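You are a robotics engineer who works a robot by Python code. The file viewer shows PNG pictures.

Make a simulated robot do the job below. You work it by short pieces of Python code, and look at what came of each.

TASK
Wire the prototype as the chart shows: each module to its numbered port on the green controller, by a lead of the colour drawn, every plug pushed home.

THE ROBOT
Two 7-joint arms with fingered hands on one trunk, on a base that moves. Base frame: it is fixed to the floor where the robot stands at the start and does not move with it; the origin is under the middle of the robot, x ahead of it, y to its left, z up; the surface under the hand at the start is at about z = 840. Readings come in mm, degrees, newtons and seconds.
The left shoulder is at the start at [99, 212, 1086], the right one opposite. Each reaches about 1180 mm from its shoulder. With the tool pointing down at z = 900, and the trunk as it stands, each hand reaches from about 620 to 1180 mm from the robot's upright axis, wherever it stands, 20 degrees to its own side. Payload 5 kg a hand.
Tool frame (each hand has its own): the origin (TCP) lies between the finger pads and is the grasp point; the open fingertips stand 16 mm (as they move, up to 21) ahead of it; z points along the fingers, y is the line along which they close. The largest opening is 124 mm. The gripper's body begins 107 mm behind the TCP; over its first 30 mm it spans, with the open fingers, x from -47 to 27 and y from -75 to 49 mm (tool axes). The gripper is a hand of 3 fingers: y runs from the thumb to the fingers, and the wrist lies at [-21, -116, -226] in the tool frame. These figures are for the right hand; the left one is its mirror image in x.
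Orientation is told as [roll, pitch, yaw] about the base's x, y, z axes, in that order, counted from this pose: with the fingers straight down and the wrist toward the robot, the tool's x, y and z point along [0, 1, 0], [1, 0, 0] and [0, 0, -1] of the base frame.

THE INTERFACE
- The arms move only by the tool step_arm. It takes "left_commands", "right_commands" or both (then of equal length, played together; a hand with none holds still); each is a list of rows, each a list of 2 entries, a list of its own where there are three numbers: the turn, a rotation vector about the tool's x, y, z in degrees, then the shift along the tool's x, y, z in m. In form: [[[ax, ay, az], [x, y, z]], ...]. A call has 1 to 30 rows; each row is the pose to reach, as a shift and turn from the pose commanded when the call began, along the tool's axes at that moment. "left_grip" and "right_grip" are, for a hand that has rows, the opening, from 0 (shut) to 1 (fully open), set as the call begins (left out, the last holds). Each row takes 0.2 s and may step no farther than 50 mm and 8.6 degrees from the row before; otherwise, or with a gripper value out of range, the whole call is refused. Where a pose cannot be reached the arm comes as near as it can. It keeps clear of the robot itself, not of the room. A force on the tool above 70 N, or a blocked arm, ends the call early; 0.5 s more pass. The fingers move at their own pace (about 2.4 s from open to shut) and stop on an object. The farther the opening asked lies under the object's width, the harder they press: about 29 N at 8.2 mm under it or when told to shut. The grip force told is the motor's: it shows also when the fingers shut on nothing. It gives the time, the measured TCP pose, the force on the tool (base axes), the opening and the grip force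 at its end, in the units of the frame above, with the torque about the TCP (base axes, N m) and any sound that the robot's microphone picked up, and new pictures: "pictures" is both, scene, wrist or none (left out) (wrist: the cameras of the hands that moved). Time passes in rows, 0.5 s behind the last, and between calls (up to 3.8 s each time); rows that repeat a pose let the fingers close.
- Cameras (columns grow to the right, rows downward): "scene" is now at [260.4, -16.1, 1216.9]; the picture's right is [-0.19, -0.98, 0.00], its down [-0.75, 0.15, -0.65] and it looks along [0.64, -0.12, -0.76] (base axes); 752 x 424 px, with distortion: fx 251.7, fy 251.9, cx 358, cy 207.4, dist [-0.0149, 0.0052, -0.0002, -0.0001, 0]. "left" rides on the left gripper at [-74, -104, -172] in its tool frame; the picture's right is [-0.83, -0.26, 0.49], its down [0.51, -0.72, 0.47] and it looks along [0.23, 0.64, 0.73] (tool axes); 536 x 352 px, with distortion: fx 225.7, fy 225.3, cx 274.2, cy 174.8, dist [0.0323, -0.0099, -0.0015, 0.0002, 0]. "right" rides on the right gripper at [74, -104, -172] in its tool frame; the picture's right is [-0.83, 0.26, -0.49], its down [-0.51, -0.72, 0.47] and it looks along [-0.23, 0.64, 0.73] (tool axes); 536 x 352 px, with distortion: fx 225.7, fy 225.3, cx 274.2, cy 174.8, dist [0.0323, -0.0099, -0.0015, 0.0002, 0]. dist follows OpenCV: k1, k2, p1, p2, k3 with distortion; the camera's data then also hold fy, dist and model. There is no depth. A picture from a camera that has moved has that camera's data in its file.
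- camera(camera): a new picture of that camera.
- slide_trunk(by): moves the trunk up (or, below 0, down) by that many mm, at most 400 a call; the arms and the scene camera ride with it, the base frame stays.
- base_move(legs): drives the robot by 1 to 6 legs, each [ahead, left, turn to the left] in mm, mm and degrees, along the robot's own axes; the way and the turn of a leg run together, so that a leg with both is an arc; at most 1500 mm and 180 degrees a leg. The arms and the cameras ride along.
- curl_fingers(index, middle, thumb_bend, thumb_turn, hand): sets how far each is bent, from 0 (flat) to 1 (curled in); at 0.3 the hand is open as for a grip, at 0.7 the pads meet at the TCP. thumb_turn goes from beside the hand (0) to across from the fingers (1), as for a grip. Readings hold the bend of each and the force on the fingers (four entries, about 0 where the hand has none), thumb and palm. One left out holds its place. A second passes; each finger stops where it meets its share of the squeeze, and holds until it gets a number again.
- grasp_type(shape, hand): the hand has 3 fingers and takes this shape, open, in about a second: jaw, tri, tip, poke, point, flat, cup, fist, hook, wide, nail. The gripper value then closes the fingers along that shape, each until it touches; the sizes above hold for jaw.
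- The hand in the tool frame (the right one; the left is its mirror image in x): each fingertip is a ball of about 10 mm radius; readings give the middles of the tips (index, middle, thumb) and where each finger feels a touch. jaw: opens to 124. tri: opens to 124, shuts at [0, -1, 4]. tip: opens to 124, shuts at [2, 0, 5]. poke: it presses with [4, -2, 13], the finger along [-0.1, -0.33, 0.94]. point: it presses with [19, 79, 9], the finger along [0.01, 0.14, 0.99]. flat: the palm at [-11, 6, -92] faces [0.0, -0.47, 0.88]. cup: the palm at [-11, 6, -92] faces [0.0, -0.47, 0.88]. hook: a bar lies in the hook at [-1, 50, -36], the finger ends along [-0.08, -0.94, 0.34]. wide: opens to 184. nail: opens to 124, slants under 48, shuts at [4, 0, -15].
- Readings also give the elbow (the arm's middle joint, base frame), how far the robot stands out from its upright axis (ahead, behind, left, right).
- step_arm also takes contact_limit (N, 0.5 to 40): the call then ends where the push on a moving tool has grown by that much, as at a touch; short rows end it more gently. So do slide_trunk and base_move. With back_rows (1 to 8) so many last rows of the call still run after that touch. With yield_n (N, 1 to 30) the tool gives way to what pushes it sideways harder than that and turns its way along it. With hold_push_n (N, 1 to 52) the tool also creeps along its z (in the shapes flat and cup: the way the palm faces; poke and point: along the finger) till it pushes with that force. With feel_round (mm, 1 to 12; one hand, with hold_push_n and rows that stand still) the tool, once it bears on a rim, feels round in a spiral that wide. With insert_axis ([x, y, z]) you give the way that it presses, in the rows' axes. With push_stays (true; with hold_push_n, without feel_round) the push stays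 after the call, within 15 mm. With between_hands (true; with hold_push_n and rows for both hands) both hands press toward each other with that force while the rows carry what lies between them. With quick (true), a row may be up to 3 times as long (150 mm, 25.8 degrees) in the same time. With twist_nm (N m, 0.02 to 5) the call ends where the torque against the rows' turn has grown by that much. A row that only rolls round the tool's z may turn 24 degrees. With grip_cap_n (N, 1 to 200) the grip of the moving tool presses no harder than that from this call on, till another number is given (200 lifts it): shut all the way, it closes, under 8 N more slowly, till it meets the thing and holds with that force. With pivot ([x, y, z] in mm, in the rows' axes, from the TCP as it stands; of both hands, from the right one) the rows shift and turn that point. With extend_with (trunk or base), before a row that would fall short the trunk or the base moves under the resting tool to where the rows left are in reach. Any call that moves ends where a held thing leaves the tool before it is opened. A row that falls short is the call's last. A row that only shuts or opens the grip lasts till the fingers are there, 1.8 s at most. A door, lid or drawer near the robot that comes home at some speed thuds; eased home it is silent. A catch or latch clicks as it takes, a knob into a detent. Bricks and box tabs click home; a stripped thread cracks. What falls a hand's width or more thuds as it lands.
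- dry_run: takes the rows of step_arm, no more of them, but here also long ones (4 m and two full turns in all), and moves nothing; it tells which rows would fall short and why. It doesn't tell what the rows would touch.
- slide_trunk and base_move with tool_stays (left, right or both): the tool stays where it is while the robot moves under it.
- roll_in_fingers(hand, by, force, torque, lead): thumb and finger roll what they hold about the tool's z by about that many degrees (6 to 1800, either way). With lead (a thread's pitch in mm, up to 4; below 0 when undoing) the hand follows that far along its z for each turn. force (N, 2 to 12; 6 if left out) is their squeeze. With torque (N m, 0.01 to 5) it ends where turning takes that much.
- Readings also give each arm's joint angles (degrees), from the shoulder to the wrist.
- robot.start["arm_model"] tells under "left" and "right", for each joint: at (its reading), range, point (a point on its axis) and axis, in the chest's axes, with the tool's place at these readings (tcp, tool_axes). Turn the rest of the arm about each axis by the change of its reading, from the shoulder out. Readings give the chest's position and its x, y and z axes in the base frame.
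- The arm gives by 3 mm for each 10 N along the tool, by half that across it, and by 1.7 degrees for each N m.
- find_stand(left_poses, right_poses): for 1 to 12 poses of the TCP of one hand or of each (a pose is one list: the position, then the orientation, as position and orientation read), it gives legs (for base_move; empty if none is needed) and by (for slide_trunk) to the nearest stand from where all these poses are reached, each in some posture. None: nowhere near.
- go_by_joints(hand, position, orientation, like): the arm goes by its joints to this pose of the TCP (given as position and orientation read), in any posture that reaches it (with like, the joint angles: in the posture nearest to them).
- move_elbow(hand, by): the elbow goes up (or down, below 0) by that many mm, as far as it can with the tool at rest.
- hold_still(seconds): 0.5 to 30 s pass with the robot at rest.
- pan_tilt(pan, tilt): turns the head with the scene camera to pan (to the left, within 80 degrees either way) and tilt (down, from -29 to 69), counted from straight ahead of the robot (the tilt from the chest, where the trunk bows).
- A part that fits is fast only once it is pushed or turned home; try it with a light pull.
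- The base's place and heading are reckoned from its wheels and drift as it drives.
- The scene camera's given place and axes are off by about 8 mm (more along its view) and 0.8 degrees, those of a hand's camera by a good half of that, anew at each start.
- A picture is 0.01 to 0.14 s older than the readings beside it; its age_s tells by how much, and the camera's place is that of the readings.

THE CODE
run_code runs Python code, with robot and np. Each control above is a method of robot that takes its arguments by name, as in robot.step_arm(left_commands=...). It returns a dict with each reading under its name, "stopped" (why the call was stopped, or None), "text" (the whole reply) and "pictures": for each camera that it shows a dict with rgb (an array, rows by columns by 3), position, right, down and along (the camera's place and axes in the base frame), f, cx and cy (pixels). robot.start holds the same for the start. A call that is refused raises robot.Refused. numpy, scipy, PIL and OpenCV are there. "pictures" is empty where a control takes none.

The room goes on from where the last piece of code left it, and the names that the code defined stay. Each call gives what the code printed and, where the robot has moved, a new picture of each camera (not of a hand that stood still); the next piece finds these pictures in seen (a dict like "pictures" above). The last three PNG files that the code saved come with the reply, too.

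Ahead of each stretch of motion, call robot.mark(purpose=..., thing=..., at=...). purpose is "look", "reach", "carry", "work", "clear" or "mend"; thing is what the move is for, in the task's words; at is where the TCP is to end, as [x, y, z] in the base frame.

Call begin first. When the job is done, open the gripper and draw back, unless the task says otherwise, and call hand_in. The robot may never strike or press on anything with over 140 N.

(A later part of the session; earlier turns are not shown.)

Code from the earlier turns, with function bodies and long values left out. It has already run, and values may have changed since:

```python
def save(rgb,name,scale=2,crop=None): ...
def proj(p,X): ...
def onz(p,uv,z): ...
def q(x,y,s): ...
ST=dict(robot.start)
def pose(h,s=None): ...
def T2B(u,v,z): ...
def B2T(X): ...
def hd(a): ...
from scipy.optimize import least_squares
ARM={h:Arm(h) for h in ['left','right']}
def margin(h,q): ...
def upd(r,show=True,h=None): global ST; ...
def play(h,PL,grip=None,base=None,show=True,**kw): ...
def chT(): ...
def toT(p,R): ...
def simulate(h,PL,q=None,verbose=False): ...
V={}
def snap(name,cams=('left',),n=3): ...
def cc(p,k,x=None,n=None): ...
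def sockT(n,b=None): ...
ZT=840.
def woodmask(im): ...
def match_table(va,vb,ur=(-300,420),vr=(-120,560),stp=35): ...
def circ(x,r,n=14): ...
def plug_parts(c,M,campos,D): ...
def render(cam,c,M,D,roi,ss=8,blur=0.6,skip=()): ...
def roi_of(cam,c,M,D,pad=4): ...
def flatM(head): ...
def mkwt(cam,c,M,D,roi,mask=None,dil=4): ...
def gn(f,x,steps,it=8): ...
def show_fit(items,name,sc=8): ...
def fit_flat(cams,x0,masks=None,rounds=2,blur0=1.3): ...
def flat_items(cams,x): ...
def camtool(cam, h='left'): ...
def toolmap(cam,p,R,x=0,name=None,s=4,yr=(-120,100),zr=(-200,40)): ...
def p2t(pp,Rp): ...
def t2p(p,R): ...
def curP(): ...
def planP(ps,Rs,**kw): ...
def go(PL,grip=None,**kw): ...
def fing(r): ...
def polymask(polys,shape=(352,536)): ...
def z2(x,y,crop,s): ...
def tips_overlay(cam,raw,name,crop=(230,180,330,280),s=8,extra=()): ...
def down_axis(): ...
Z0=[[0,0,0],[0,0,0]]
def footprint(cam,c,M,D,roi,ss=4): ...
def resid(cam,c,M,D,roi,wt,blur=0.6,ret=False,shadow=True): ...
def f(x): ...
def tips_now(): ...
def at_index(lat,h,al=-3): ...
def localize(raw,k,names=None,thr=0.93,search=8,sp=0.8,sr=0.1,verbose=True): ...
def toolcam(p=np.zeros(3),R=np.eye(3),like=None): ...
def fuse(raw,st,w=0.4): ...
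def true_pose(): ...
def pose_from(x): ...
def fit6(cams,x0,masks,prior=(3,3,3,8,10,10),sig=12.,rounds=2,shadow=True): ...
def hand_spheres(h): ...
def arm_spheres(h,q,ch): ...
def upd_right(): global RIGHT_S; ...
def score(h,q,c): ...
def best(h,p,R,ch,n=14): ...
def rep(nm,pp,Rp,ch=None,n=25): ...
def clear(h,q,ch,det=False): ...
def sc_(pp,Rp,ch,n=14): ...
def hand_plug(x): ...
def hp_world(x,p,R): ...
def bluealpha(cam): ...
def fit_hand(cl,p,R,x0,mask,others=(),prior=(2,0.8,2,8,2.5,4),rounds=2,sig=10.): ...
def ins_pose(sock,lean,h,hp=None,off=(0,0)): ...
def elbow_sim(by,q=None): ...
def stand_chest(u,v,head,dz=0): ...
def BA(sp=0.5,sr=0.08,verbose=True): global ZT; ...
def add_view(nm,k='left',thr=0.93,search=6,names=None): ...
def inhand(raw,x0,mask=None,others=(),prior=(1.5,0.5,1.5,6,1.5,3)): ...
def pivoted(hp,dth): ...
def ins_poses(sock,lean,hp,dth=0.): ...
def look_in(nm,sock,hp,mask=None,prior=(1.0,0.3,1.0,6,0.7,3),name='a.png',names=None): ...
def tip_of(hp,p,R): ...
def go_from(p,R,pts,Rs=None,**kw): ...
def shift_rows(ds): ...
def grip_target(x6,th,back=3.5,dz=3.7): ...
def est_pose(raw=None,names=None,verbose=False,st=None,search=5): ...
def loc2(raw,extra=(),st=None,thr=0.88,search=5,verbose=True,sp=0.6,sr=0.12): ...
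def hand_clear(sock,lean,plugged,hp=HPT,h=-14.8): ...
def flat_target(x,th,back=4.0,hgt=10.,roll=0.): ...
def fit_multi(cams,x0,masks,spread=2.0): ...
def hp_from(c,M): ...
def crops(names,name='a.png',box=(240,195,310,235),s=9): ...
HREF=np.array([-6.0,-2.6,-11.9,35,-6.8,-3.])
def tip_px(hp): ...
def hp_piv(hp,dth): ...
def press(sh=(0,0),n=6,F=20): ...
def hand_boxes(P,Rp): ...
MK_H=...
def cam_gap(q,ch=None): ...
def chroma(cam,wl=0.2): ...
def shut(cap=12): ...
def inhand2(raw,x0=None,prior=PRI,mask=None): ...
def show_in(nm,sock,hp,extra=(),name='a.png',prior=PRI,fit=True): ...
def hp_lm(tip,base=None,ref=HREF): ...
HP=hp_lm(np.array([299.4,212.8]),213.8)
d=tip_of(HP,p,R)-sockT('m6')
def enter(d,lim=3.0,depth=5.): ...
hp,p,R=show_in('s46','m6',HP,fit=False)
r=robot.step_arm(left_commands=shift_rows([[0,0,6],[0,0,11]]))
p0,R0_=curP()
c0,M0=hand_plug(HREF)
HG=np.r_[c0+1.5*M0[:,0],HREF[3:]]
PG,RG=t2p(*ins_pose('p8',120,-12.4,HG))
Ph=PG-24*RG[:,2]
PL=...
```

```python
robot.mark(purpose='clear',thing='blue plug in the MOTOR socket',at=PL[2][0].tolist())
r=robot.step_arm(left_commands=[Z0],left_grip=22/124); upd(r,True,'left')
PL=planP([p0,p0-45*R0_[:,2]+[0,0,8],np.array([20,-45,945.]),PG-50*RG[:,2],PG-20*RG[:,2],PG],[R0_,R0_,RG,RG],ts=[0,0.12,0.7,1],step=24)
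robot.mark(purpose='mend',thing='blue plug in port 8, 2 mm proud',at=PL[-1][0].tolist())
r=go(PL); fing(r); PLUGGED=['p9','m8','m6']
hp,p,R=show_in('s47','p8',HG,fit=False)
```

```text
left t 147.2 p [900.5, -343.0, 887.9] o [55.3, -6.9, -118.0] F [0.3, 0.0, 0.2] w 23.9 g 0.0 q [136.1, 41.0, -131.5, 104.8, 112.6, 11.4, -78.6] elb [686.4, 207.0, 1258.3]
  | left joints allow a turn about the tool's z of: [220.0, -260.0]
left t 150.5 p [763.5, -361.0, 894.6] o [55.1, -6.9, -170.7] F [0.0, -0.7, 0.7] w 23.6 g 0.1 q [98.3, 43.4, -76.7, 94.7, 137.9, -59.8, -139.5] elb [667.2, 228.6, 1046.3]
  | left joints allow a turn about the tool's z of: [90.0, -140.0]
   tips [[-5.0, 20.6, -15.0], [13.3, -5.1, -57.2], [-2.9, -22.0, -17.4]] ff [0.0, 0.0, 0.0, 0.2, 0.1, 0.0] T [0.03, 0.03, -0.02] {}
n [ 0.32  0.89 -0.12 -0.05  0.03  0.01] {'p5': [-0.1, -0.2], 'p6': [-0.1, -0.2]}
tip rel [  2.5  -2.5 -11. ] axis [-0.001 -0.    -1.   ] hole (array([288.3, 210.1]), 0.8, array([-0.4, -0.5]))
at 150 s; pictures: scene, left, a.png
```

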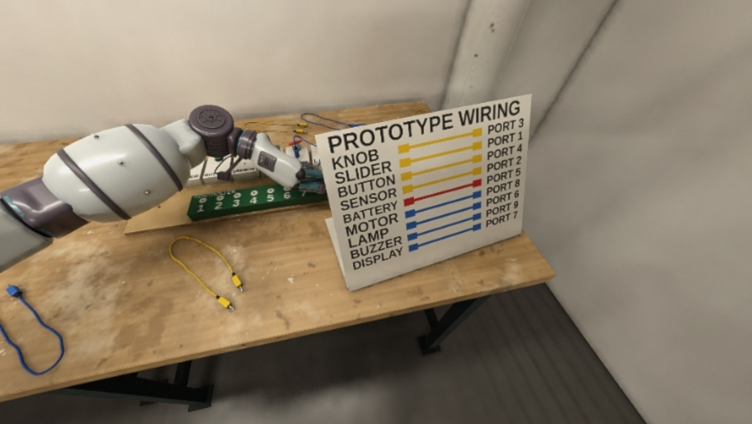

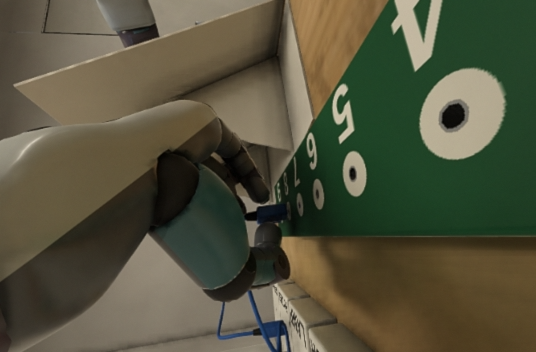

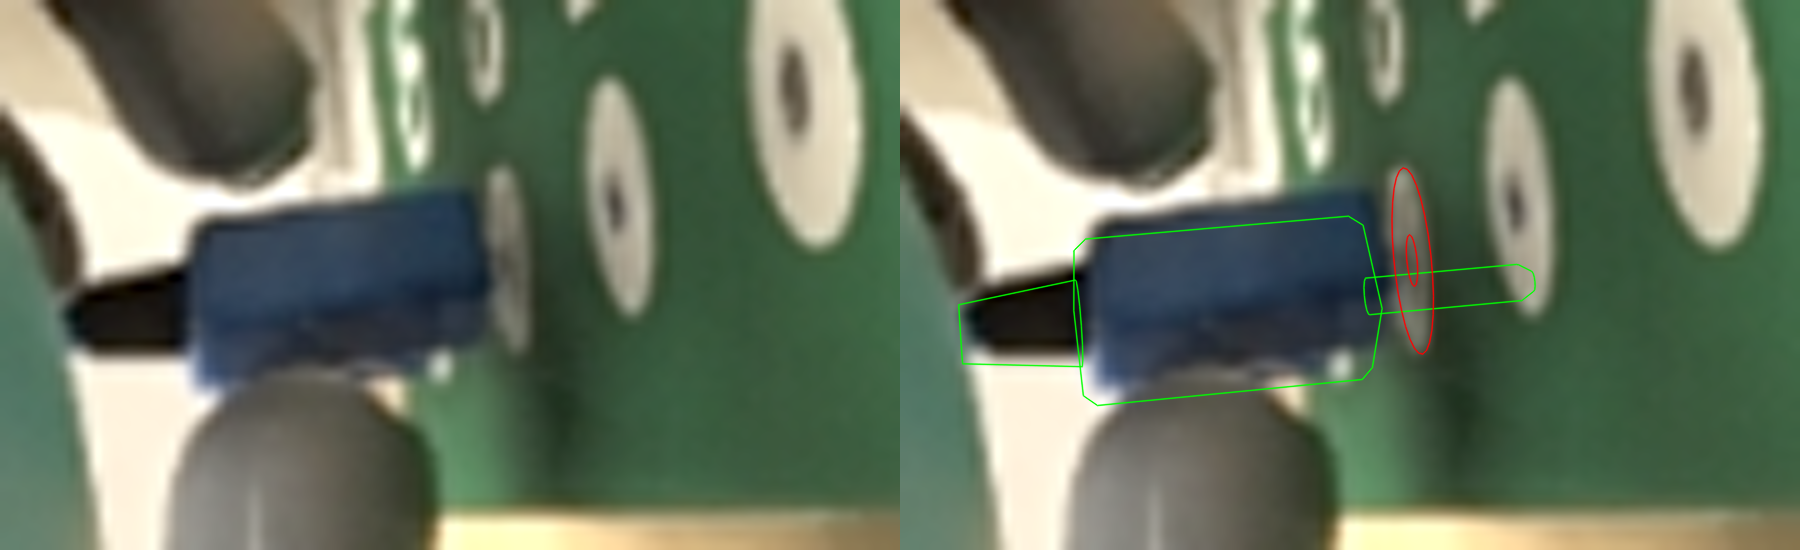

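```python
r=robot.step_arm(left_commands=shift_rows([[-2.2,2.1,-1.0]]*9),left_grip=0,grip_cap_n=200,hold_push_n=21,insert_axis=down_axis()); upd(r,True,'left'); fing(r)
hp,p,R=show_in('s48','p8',HG,fit=False)
```

```text
left t 152.7 p [761.7, -358.4, 885.7] o [55.1, -6.6, -170.4] F [1.8, -1.5, 17.5] w 5.8 g 29.2 q [97.2, 43.5, -76.3, 94.6, 137.3, -59.7, -139.9] elb [663.4, 227.8, 1040.9]
  | left joints allow a turn about the tool's z of: [90.0, -150.0]
   tips [[-5.7, 10.3, -13.9], [13.5, -3.9, -69.4], [0.2, -15.5, -18.6]] ff [26.3, 0.0, 0.0, 0.0, 26.5, 0.0] T [0.2, 0.06, 0.04] {'left_touch': [[-4.9, 4.0, -10.8], None, [-0.9, -7.5, -12.8]]}
n [ 0.01  0.52 -0.3  -0.03 -0.01  0.01] {'p4': [-0.5, 0.2], 'p5': [0.4, -0.5]}
tip rel [  0.7  -0.8 -20.3] axis [ 0.002  0.002 -1.   ] hole (array([278.4, 214.8]), 0.34, array([0.3, 0.9]))
at 153 s; pictures: scene, left, a.png
```

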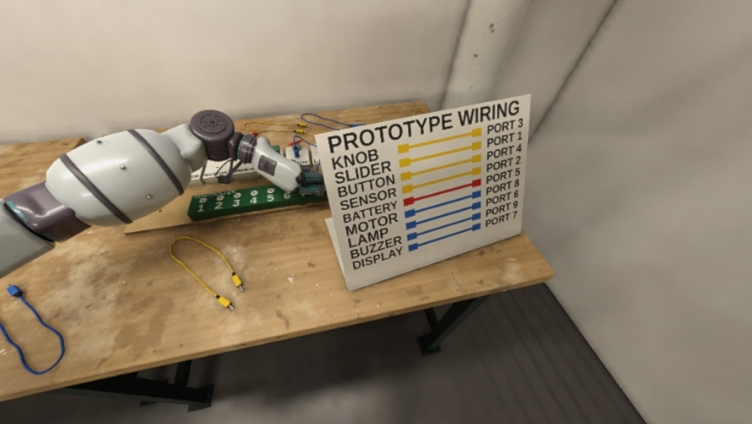

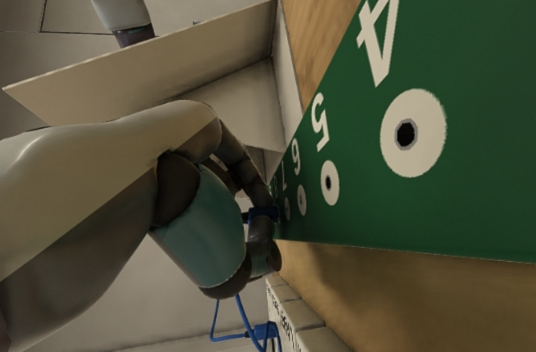

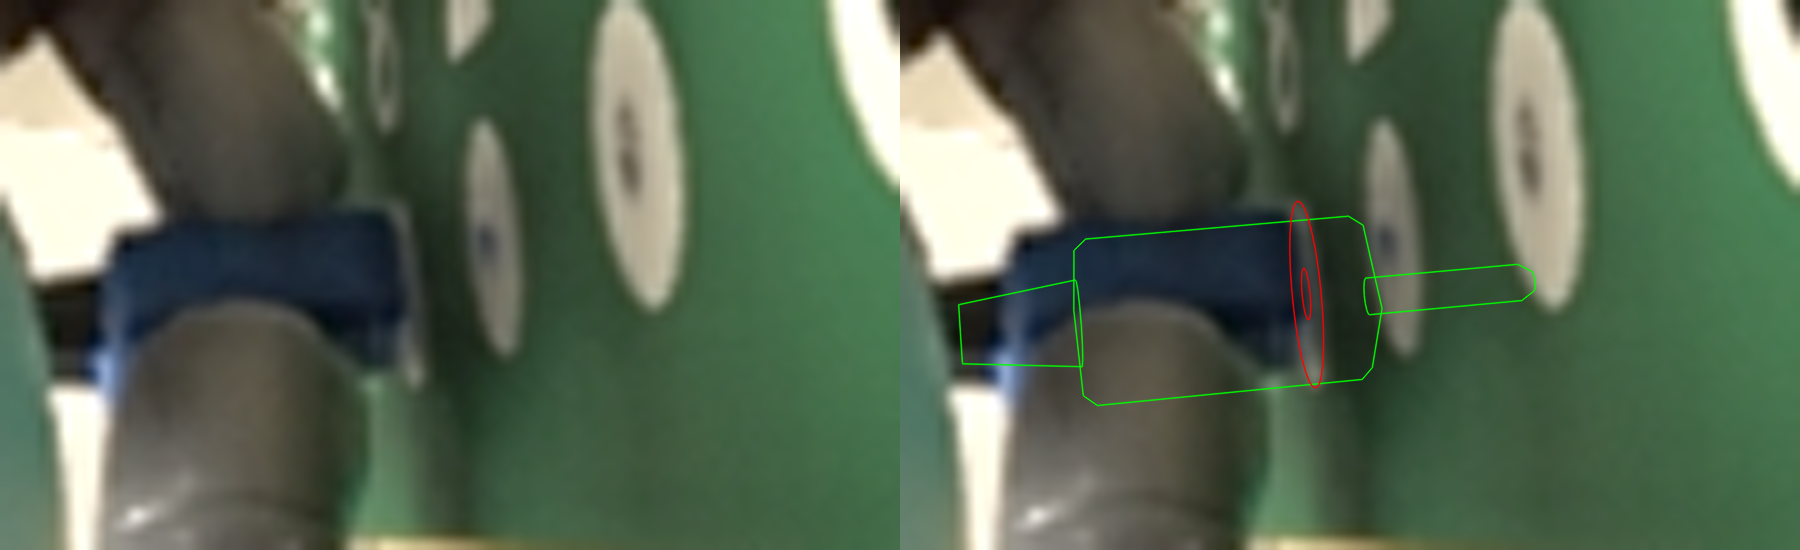

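```python
robot.mark(purpose='work',thing='blue plug in port 8 (light pull)',at=(pose('left')[0]+[0,0,11]).tolist())
r=robot.step_arm(left_commands=shift_rows([[0,0,6],[0,0,11.5]])); upd(r,True,'left')
def simulate(h,PL,q=None,verbose=False):
    ch=chT(); q=np.array(ST[h+'_joint angles'] if q is None else q,float); worst={}; emax=0; mm=999; cg=999; jump=0
    for i,(p,R) in enumerate(PL):
        q0=q; q,e=ARM[h].ik(*toT(p,R),ch,q,30); emax=max(emax,e); mm=min(mm,margin(h,q)) if i>1 else mm; jump=max(jump,np.abs(q-q0).max())
        c=clear(h,q,ch,True); g=cam_gap(q,ch); cg=min(cg,g[0] if g[1]>60 else 99)
        for k in c: worst[k]=min(worst.get(k,1e9),c[k])
        if verbose: print(i,B2T(p).round(),q.round(),round(e,4),g[0],{k:int(v) for k,v in c.items() if v<100})
    print('n',len(PL),'q_end',q.round(),'elbowT',ARM[h].fk(q,ch)[2][3].round(),'err',round(emax,4),'margin',round(mm),'cam',cg,'jump',round(jump),{k:int(v) for k,v in worst.items() if v<150})
    return q
cr_=localize(V['s28_right'],'right',thr=0.85)
B4=[fit_flat([chroma(cr_)],x)[0] for x in ([272,-247,-117],[305,-267,-117])]; print(np.round(B4,1))
xa=np.array([272,-247,-117.]); P,Rp=flat_target(xa,32,back=3.3,hgt=17.5,roll=3); Ph=P-35*Rp[:,2]
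p0,R0_=curP(); PLUGGED=['p9','m8','m6']
PL=planP([p0,p0-45*R0_[:,2]+[0,0,10],np.array([10,-40,1040.]),np.array([270,-150,1050.]),Ph-45*Rp[:,2],Ph],[R0_,R0_,Rp,Rp],ts=[0,0.12,0.88,1],step=45)
qq=simulate('left',PL,verbose=True)
```

```text
left t 154.1 p [762.0, -359.0, 887.4] o [55.1, -6.7, -170.6] F [0.9, 1.3, -2.6] w 4.6 g 29.3 q [97.1, 43.5, -75.8, 95.0, 137.1, -59.8, -139.5] elb [663.5, 227.0, 1041.3]
  | left joints allow a turn about the tool's z of: [90.0, -140.0]
right ['p1', 'p3', 'p4', 'p5', 'p6', 'p7', 'p8', 'm1', 'm2', 'm3', 'm4', 'm5', 'm6', 'm7'] n [-0.09 -0.31  0.58 -0.05  0.04 -0.02] rms 0.07
[[ 264.3 -245.7 -115.9]
 [ 294.1 -272.3 -119. ]]
0 [  -1. -120.  905.] [  98.   45.  -75.   97.  138.  -61. -138.] 0.0 109 {'table': 70, 'boxes': 20, 'plugs': 33}
1 [  -4. -100.  933.] [  99.   48.  -74.   99.  139.  -61. -135.] 0.0 108 {'table': 97, 'boxes': 47, 'plugs': 55}
2 [ -2. -91. 948.] [ 100.   50.  -75.  100.  141.  -58. -128.] 0.0 107 {'boxes': 60, 'plugs': 69}
3 [  1. -82. 965.] [ 102.   51.  -75.  101.  143.  -56. -122.] 0.0 106 {'boxes': 74, 'plugs': 85}
4 [  5. -74. 982.] [ 103.   53.  -75.  101.  144.  -53. -115.] 0.0 105 {'boxes': 89}
5 [ 15. -69. 997.] [ 105.   53.  -76.  101.  145.  -50. -107.] 0.0 105 {}
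6 [  30.  -68. 1010.] [ 107.   53.  -78.  100.  145.  -48. -100.] 0.0 105 {}
7 [  53.  -71. 1020.] [110.  51. -79.  98. 145. -46. -93.] 0.0 105 {}
8 [  81.  -79. 1027.] [112.  49. -81.  94. 145. -43. -85.] 0.0 106 {}
9 [ 115.  -91. 1032.] [115.  46. -84.  90. 145. -42. -78.] 0.0 106 {}
10 [ 156. -107. 1033.] [117.  41. -86.  83. 145. -40. -72.] 0.0 107 {}
11 [ 193. -124. 1032.] [119.  37. -89.  76. 145. -39. -65.] 0.0 108 {}
12 [ 225. -139. 1027.] [120.  33. -92.  70. 145. -38. -59.] 0.0 108 {}
13 [ 249. -152. 1018.] [122.  29. -95.  65. 145. -37. -52.] 0.0 109 {}
14 [ 267. -164. 1005.] [123.  26. -98.  61. 146. -36. -45.] 0.0 110 {}
15 [ 279. -175.  989.] [ 123.   23. -102.   59.  146.  -34.  -37.] 0.0 110 {}
16 [ 284. -184.  970.] [ 124.   21. -106.   57.  146.  -32.  -29.] 0.0 110 {}
17 [ 285. -192.  950.] [ 125.   19. -110.   57.  147.  -30.  -21.] 0.0 109 {'feat': 90}
18 [ 286. -201.  932.] [ 126.   17. -115.   56.  148.  -29.  -12.] 0.0 108 {'boxes': 90, 'feat': 83}
19 [ 286. -209.  914.] [ 127.   15. -119.   55.  149.  -28.   -4.] 0.0 106 {'wall': 96, 'boxes': 80, 'feat': 78}
20 [ 284. -223.  886.] [ 125.   13. -119.   53.  148.  -27.   -5.] 0.0 106 {'wall': 97, 'boxes': 66, 'feat': 69}
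21 [ 281. -231.  873.] [ 124.   13. -119.   53.  148.  -26.   -5.] 0.0 105 {'table': 87, 'boxes': 60, 'feat': 64}
n 22 q_end [ 124.   13. -119.   53.  148.  -26.   -5.] elbowT [-138.  166. 1188.] err 0.0 margin 15 cam 99 jump 9 {'chart': 107, 'table': 70, 'wall': 96, 'boxes': 20, 'feat': 64, 'plugs': 33}
at 154 s; pictures: scene
```

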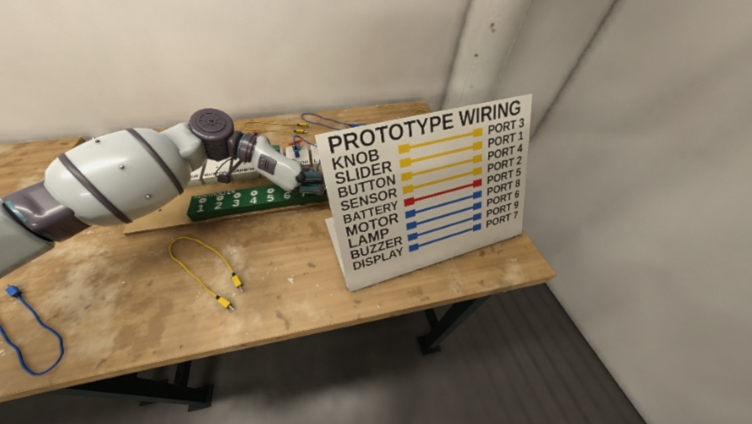

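```python
xa=B4[0]; P,Rp=flat_target(xa,32,back=3.3,hgt=17.5,roll=3); Ph=P-32*Rp[:,2]
robot.mark(purpose='clear',thing='blue plug in port 8',at=PL[2][0].tolist())
r=robot.step_arm(left_commands=[Z0],left_grip=22/124); upd(r,True,'left'); PLUGGED=['p9','m8','m6','p8']
p0,R0_=curP()
PL=planP([p0,p0-45*R0_[:,2]+[0,0,10],np.array([10,-40,1040.]),np.array([265,-150,1050.]),Ph-45*Rp[:,2],Ph],[R0_,R0_,Rp,Rp],ts=[0,0.12,0.88,1],step=45)
robot.mark(purpose='reach',thing='blue lead for DISPLAY and port 7',at=PL[-1][0].tolist())
r=go(PL); fing(r)
snap('s49',('left','scene','right'),3); save(V['s49_left']['rgb'],'a.png',2.5); save(V['s49_right']['rgb'],'b.png',6,(70,130,310,280)); save(V['s49_scene']['rgb'],'c.png',8,(230,100,370,230))
```

```text
left t 156.3 p [760.6, -357.7, 889.5] o [55.0, -6.7, -170.5] F [-0.7, 0.1, -0.1] w 22.3 g 0.0 q [97.1, 43.6, -75.7, 95.1, 137.1, -59.9, -139.3] elb [666.2, 228.1, 1040.2]
  | left joints allow a turn about the tool's z of: [90.0, -140.0]
left t 161.3 p [986.0, -534.4, 869.6] o [-32.3, -3.7, -39.9] F [0.1, 0.7, 0.2] w 21.9 g 0.2 q [122.0, 15.3, -113.3, 56.7, 134.4, -25.1, 5.1] elb [721.6, -11.1, 1175.4]
  | left joints allow a turn about the tool's z of: [40.0, -90.0]
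   tips [[-6.0, 20.9, -14.2], [12.6, -3.7, -57.4], [-3.4, -21.6, -15.8]] ff [0.0, 0.0, 0.1, 0.0, 0.0, 0.0] T [0.02, -0.03, -0.01] {}
at 161 s; pictures: scene, left, a.png, b.png, c.png
```

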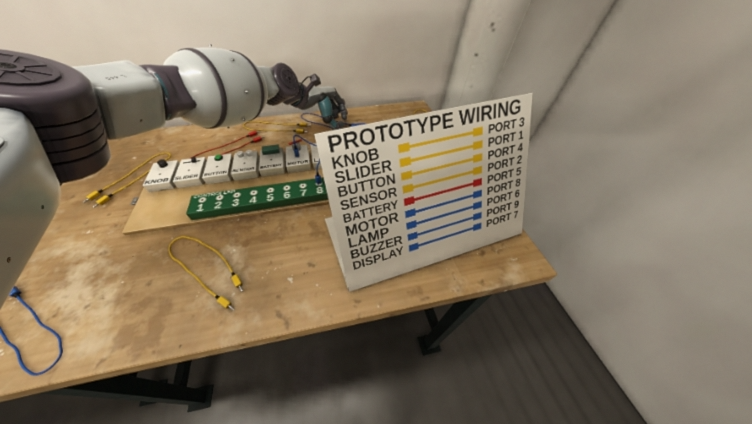

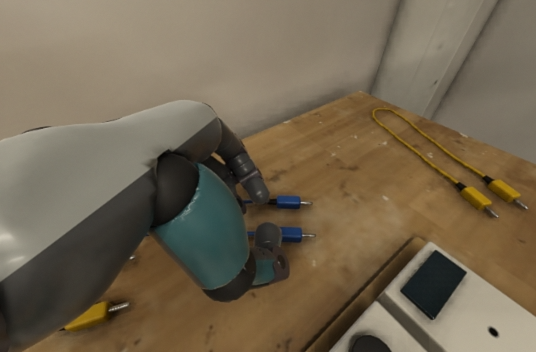

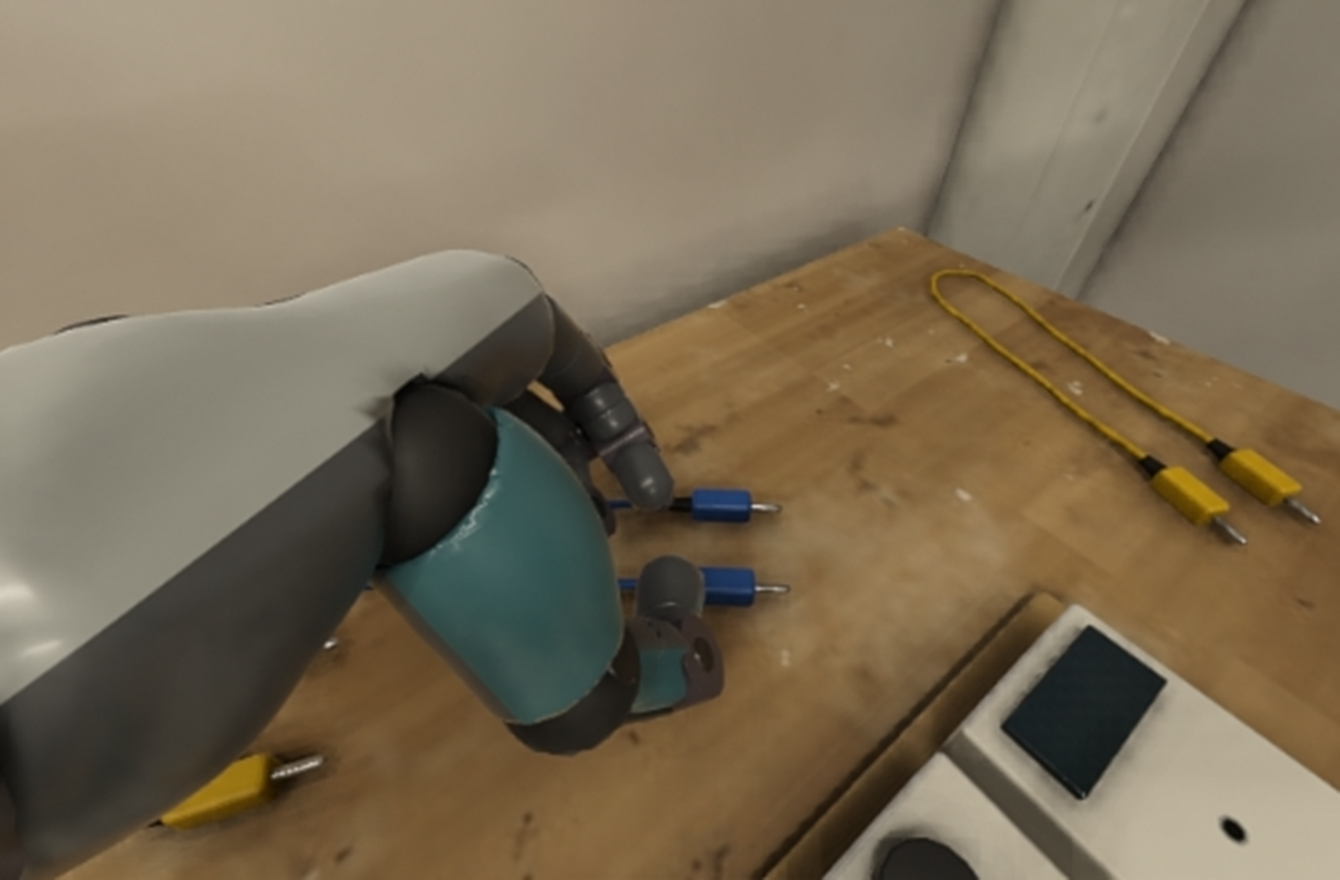

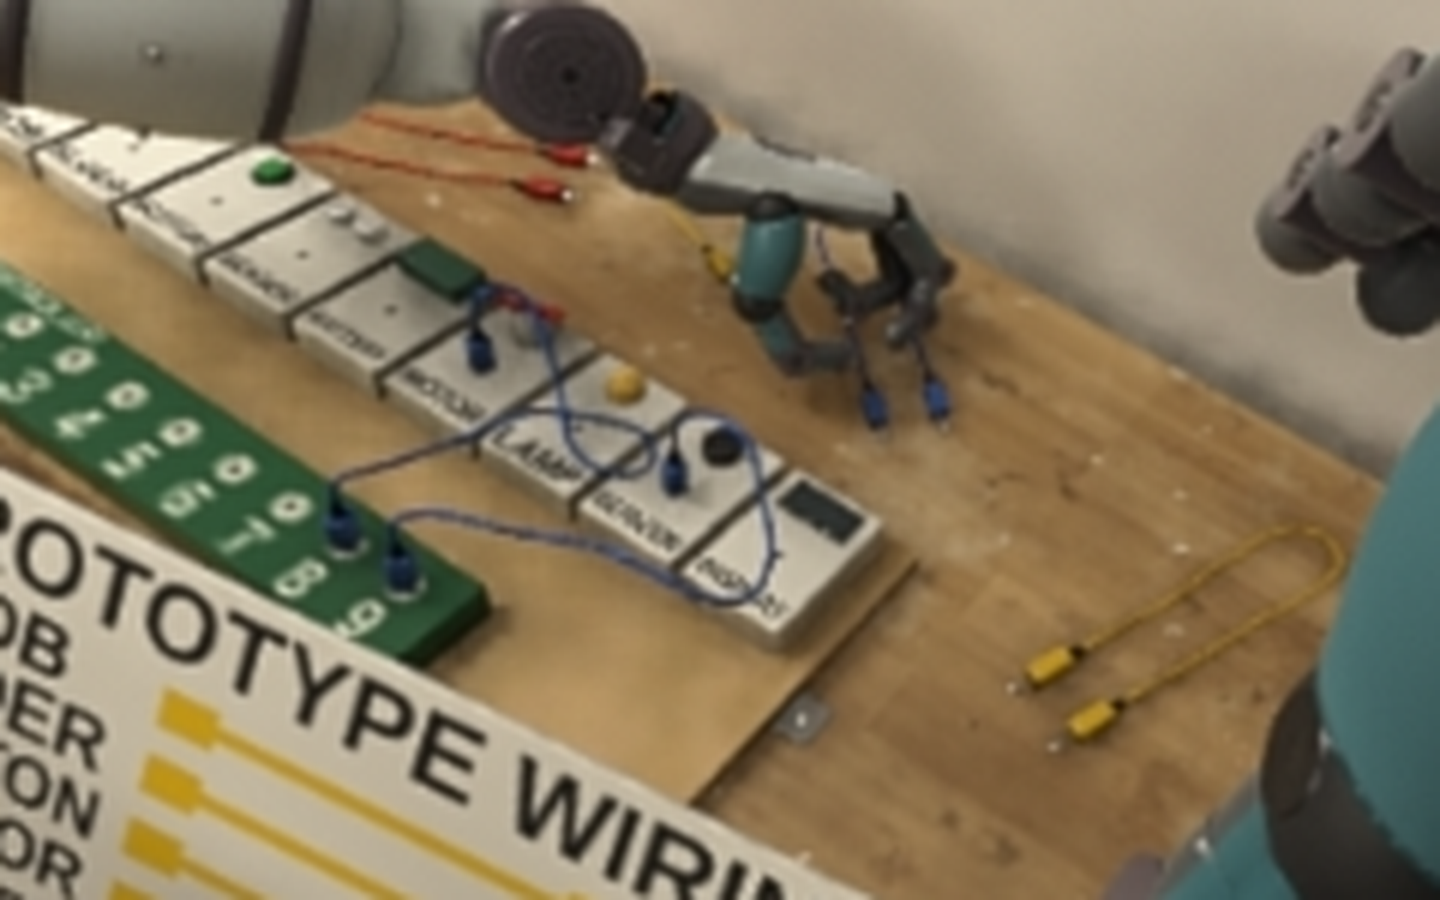

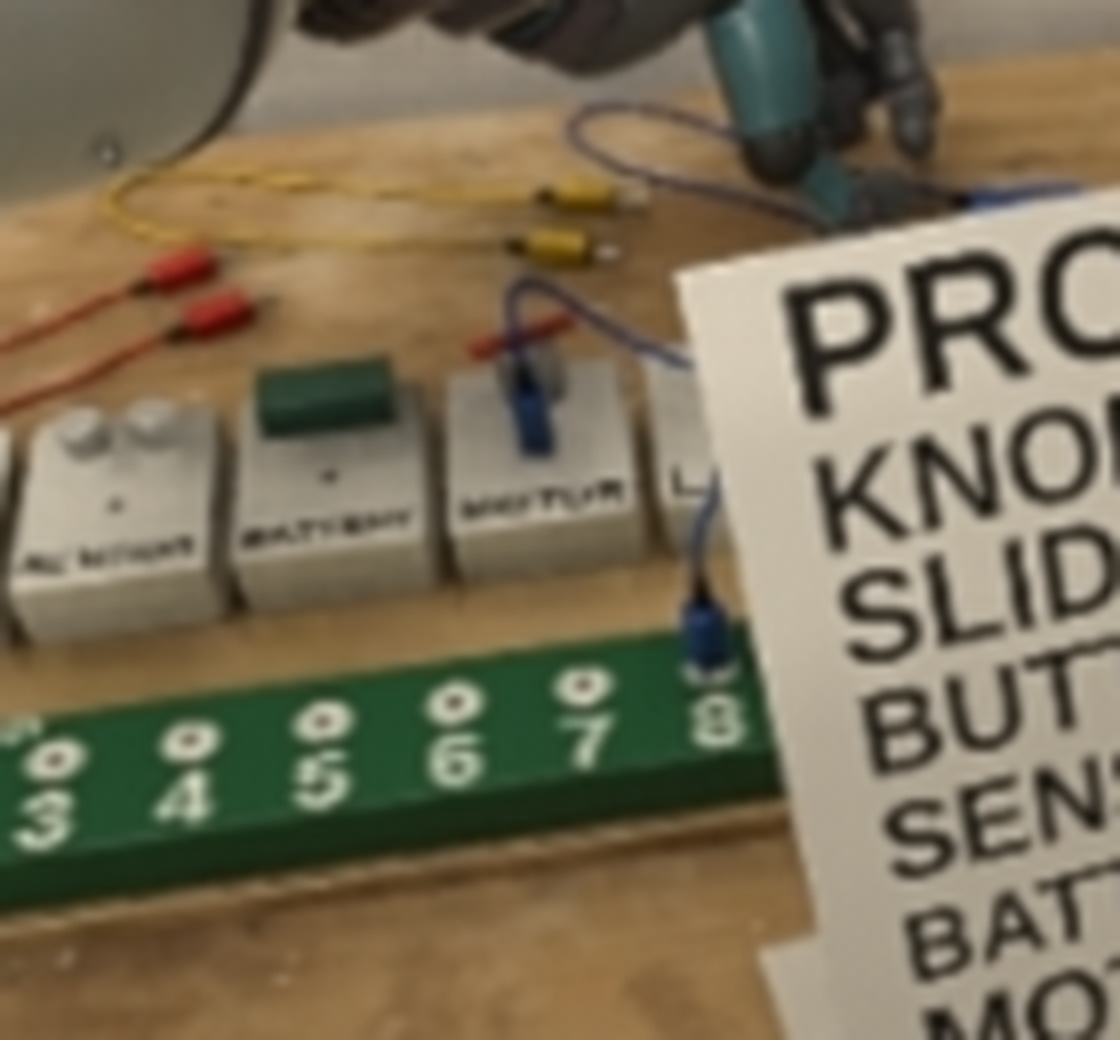

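```python
pB,RB,cl=loc2(V['s49_left']); S=2.5; ccl=chroma(cl)
def ff(cam,px,head,mask=None,S=1,col=True):
    c=B2T(onz(cam,q(*px,S),ZT+7)[0]); x,e=fit_flat([chroma(cam) if col else cam],[c[0],c[1],head],[mask]); return x
xa=ff(cl,(722,585),-122,MK_H,S); xb=ff(cl,(722,505),-122,MK_H,S); y4a=ff(cl,(1190,495),166,None,S); y4b=ff(cl,(1260,477),166,None,S)
print(np.round([xa,xb,y4a,y4b],1)); show_fit(sum([flat_items([cl],x) for x in (xa,xb,y4a,y4b)],[]),'a.png')
```

```text
no sockets
[[ 259.1 -247.1 -129.7]
 [ 290.4 -272.7 -129.6]
 [ 168.5 -443.   160.7]
 [ 153.7 -480.3  160.8]]
at 161 s; pictures: a.png
```

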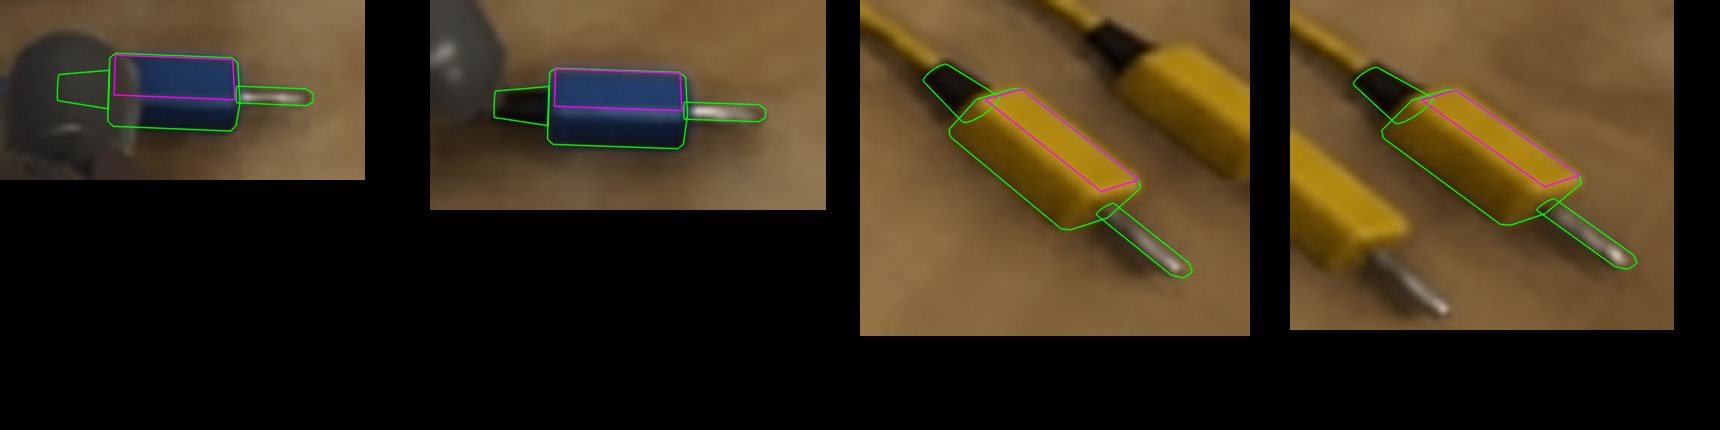

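```python
def cage_pick(xa,base,sgn=1,th=37,drag=23.,lim=4,dyaw=-6):
    """sgn=1: twin on the index side (slide toward the thumb)"""
    P,Rp=flat_target(xa,32,back=3.3,hgt=17.5,roll=3*sgn); side=-sgn*hd(xa[2]+90)
    p0,R0_=t2p(*toT(*base))
    x1=np.r_[xa[:2]+(drag-6.5)*side[:2],xa[2]+sgn*dyaw]
    P2,R2=flat_target(x1,th,back=3.3,hgt=8.0); P2=P2+2.2*side; P1=P+drag*side
    PL=planP([p0,P-12*Rp[:,2],P],[R0_,Rp,Rp],ts=[0,0.6,1],step=14,e1=False)+planP([P,P1],[Rp,Rp],step=8,e0=False,e1=False)+planP([P1,P1+(P2-P1)*[1,1,0.35],P2],[Rp,R2,R2],ts=[0,0.6,1],step=4,e0=False)
    simulate('left',PL)
    return PL,x1
PL,x1=cage_pick(xa,(pB,RB))
robot.mark(purpose='reach',thing='blue lead for DISPLAY and port 7',at=PL[-1][0].tolist())
r=play('left',PL,17/124,base=(pB,RB),contact_limit=4); fing(r); print(len(PL),curP()[0]-[0,0,ZT])
raw=snap('s50',('left',),3); save(raw['rgb'],'a.png',6,(190,150,350,300))
```

```text
n 9 q_end [111.   7. -97.  33. 142. -54. -25.] elbowT [-142.  115. 1096.] err 0.0003 margin 22 cam 99 jump 11 {'table': 43, 'wall': 108, 'boxes': 20, 'feat': 36, 'plugs': 67}
left t 164.5 p [961.4, -531.2, 837.2] o [-37.1, -0.2, -59.4] F [0.7, -0.7, 3.7] w 16.7 g 0.1 q [111.1, 7.0, -95.2, 32.3, 139.8, -54.9, -24.2] elb [701.1, -79.4, 1094.0]
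  | left joints allow a turn about the tool's z of: [10.0, -90.0]
   tips [[-5.1, 18.1, -14.4], [13.3, -5.0, -57.7], [-4.7, -19.4, -17.1]] ff [0.0, 0.0, 0.0, 0.0, 3.4, 0.1] T [0.05, 0.0, 0.0] {'left_touch': [None, None, [2.0, -21.1, -6.6]]}
9 [ 248.47465779 -231.08800321    9.10387576]
at 165 s; pictures: scene, left, a.png
```

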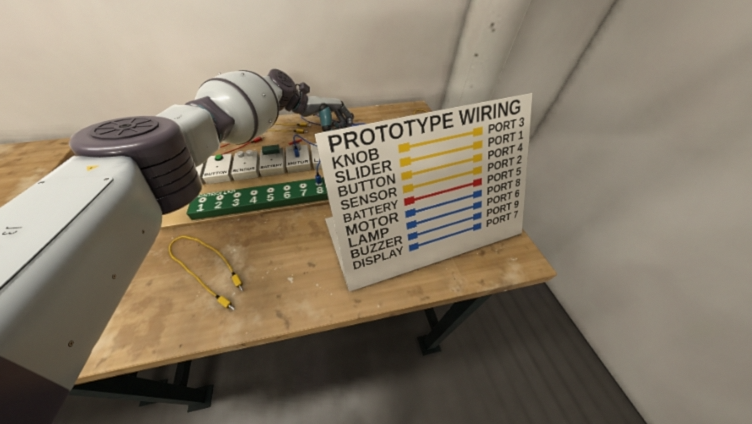

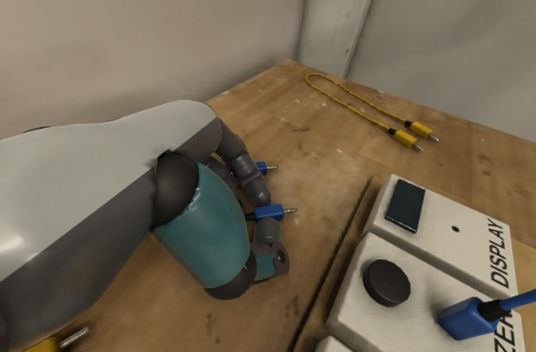

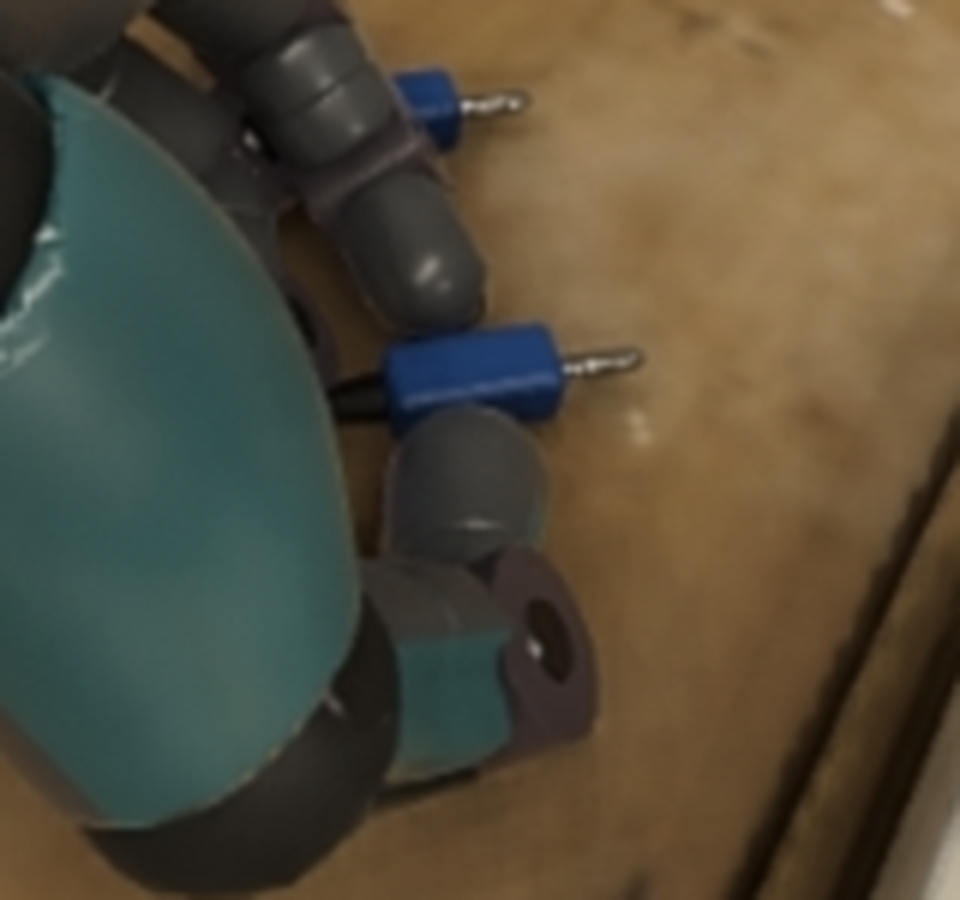

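```python
r=shut()
raw=snap('s51',('left','right'),3); hp,it=inhand2(raw); crops(['s42','s51'],'a.png',s=11)
save(V['s44_left']['rgb'],'b.png',6,(180,20,330,230))
save(V['s51_right']['rgb'],'c.png',12,(110,170,220,250))
```

```text
left t 166.0 p [961.5, -530.8, 837.1] o [-36.7, -0.1, -59.5] F [-0.9, -0.1, 1.7] w 7.0 g 12.4 q [111.1, 7.2, -95.3, 32.8, 139.6, -54.7, -24.0] elb [700.1, -78.0, 1094.0]
  | left joints allow a turn about the tool's z of: [10.0, -90.0]
   tips [[-5.7, 11.7, -13.3], [11.8, -4.3, -67.5], [-3.5, -15.0, -16.4]] ff [9.9, 0.0, 0.0, 0.0, 12.2, 0.0] T [0.02, 0.03, 0.04] {'left_touch': [[-4.6, 5.5, -13.8], None, [-1.8, -9.4, -11.9]]}
in hand [ -6.5  -2.7 -12.7  35.8  -6.8  -1.1] tip [-28.5  -5.9   3.2]
at 166 s; pictures: scene, left, a.png, b.png, c.png
```

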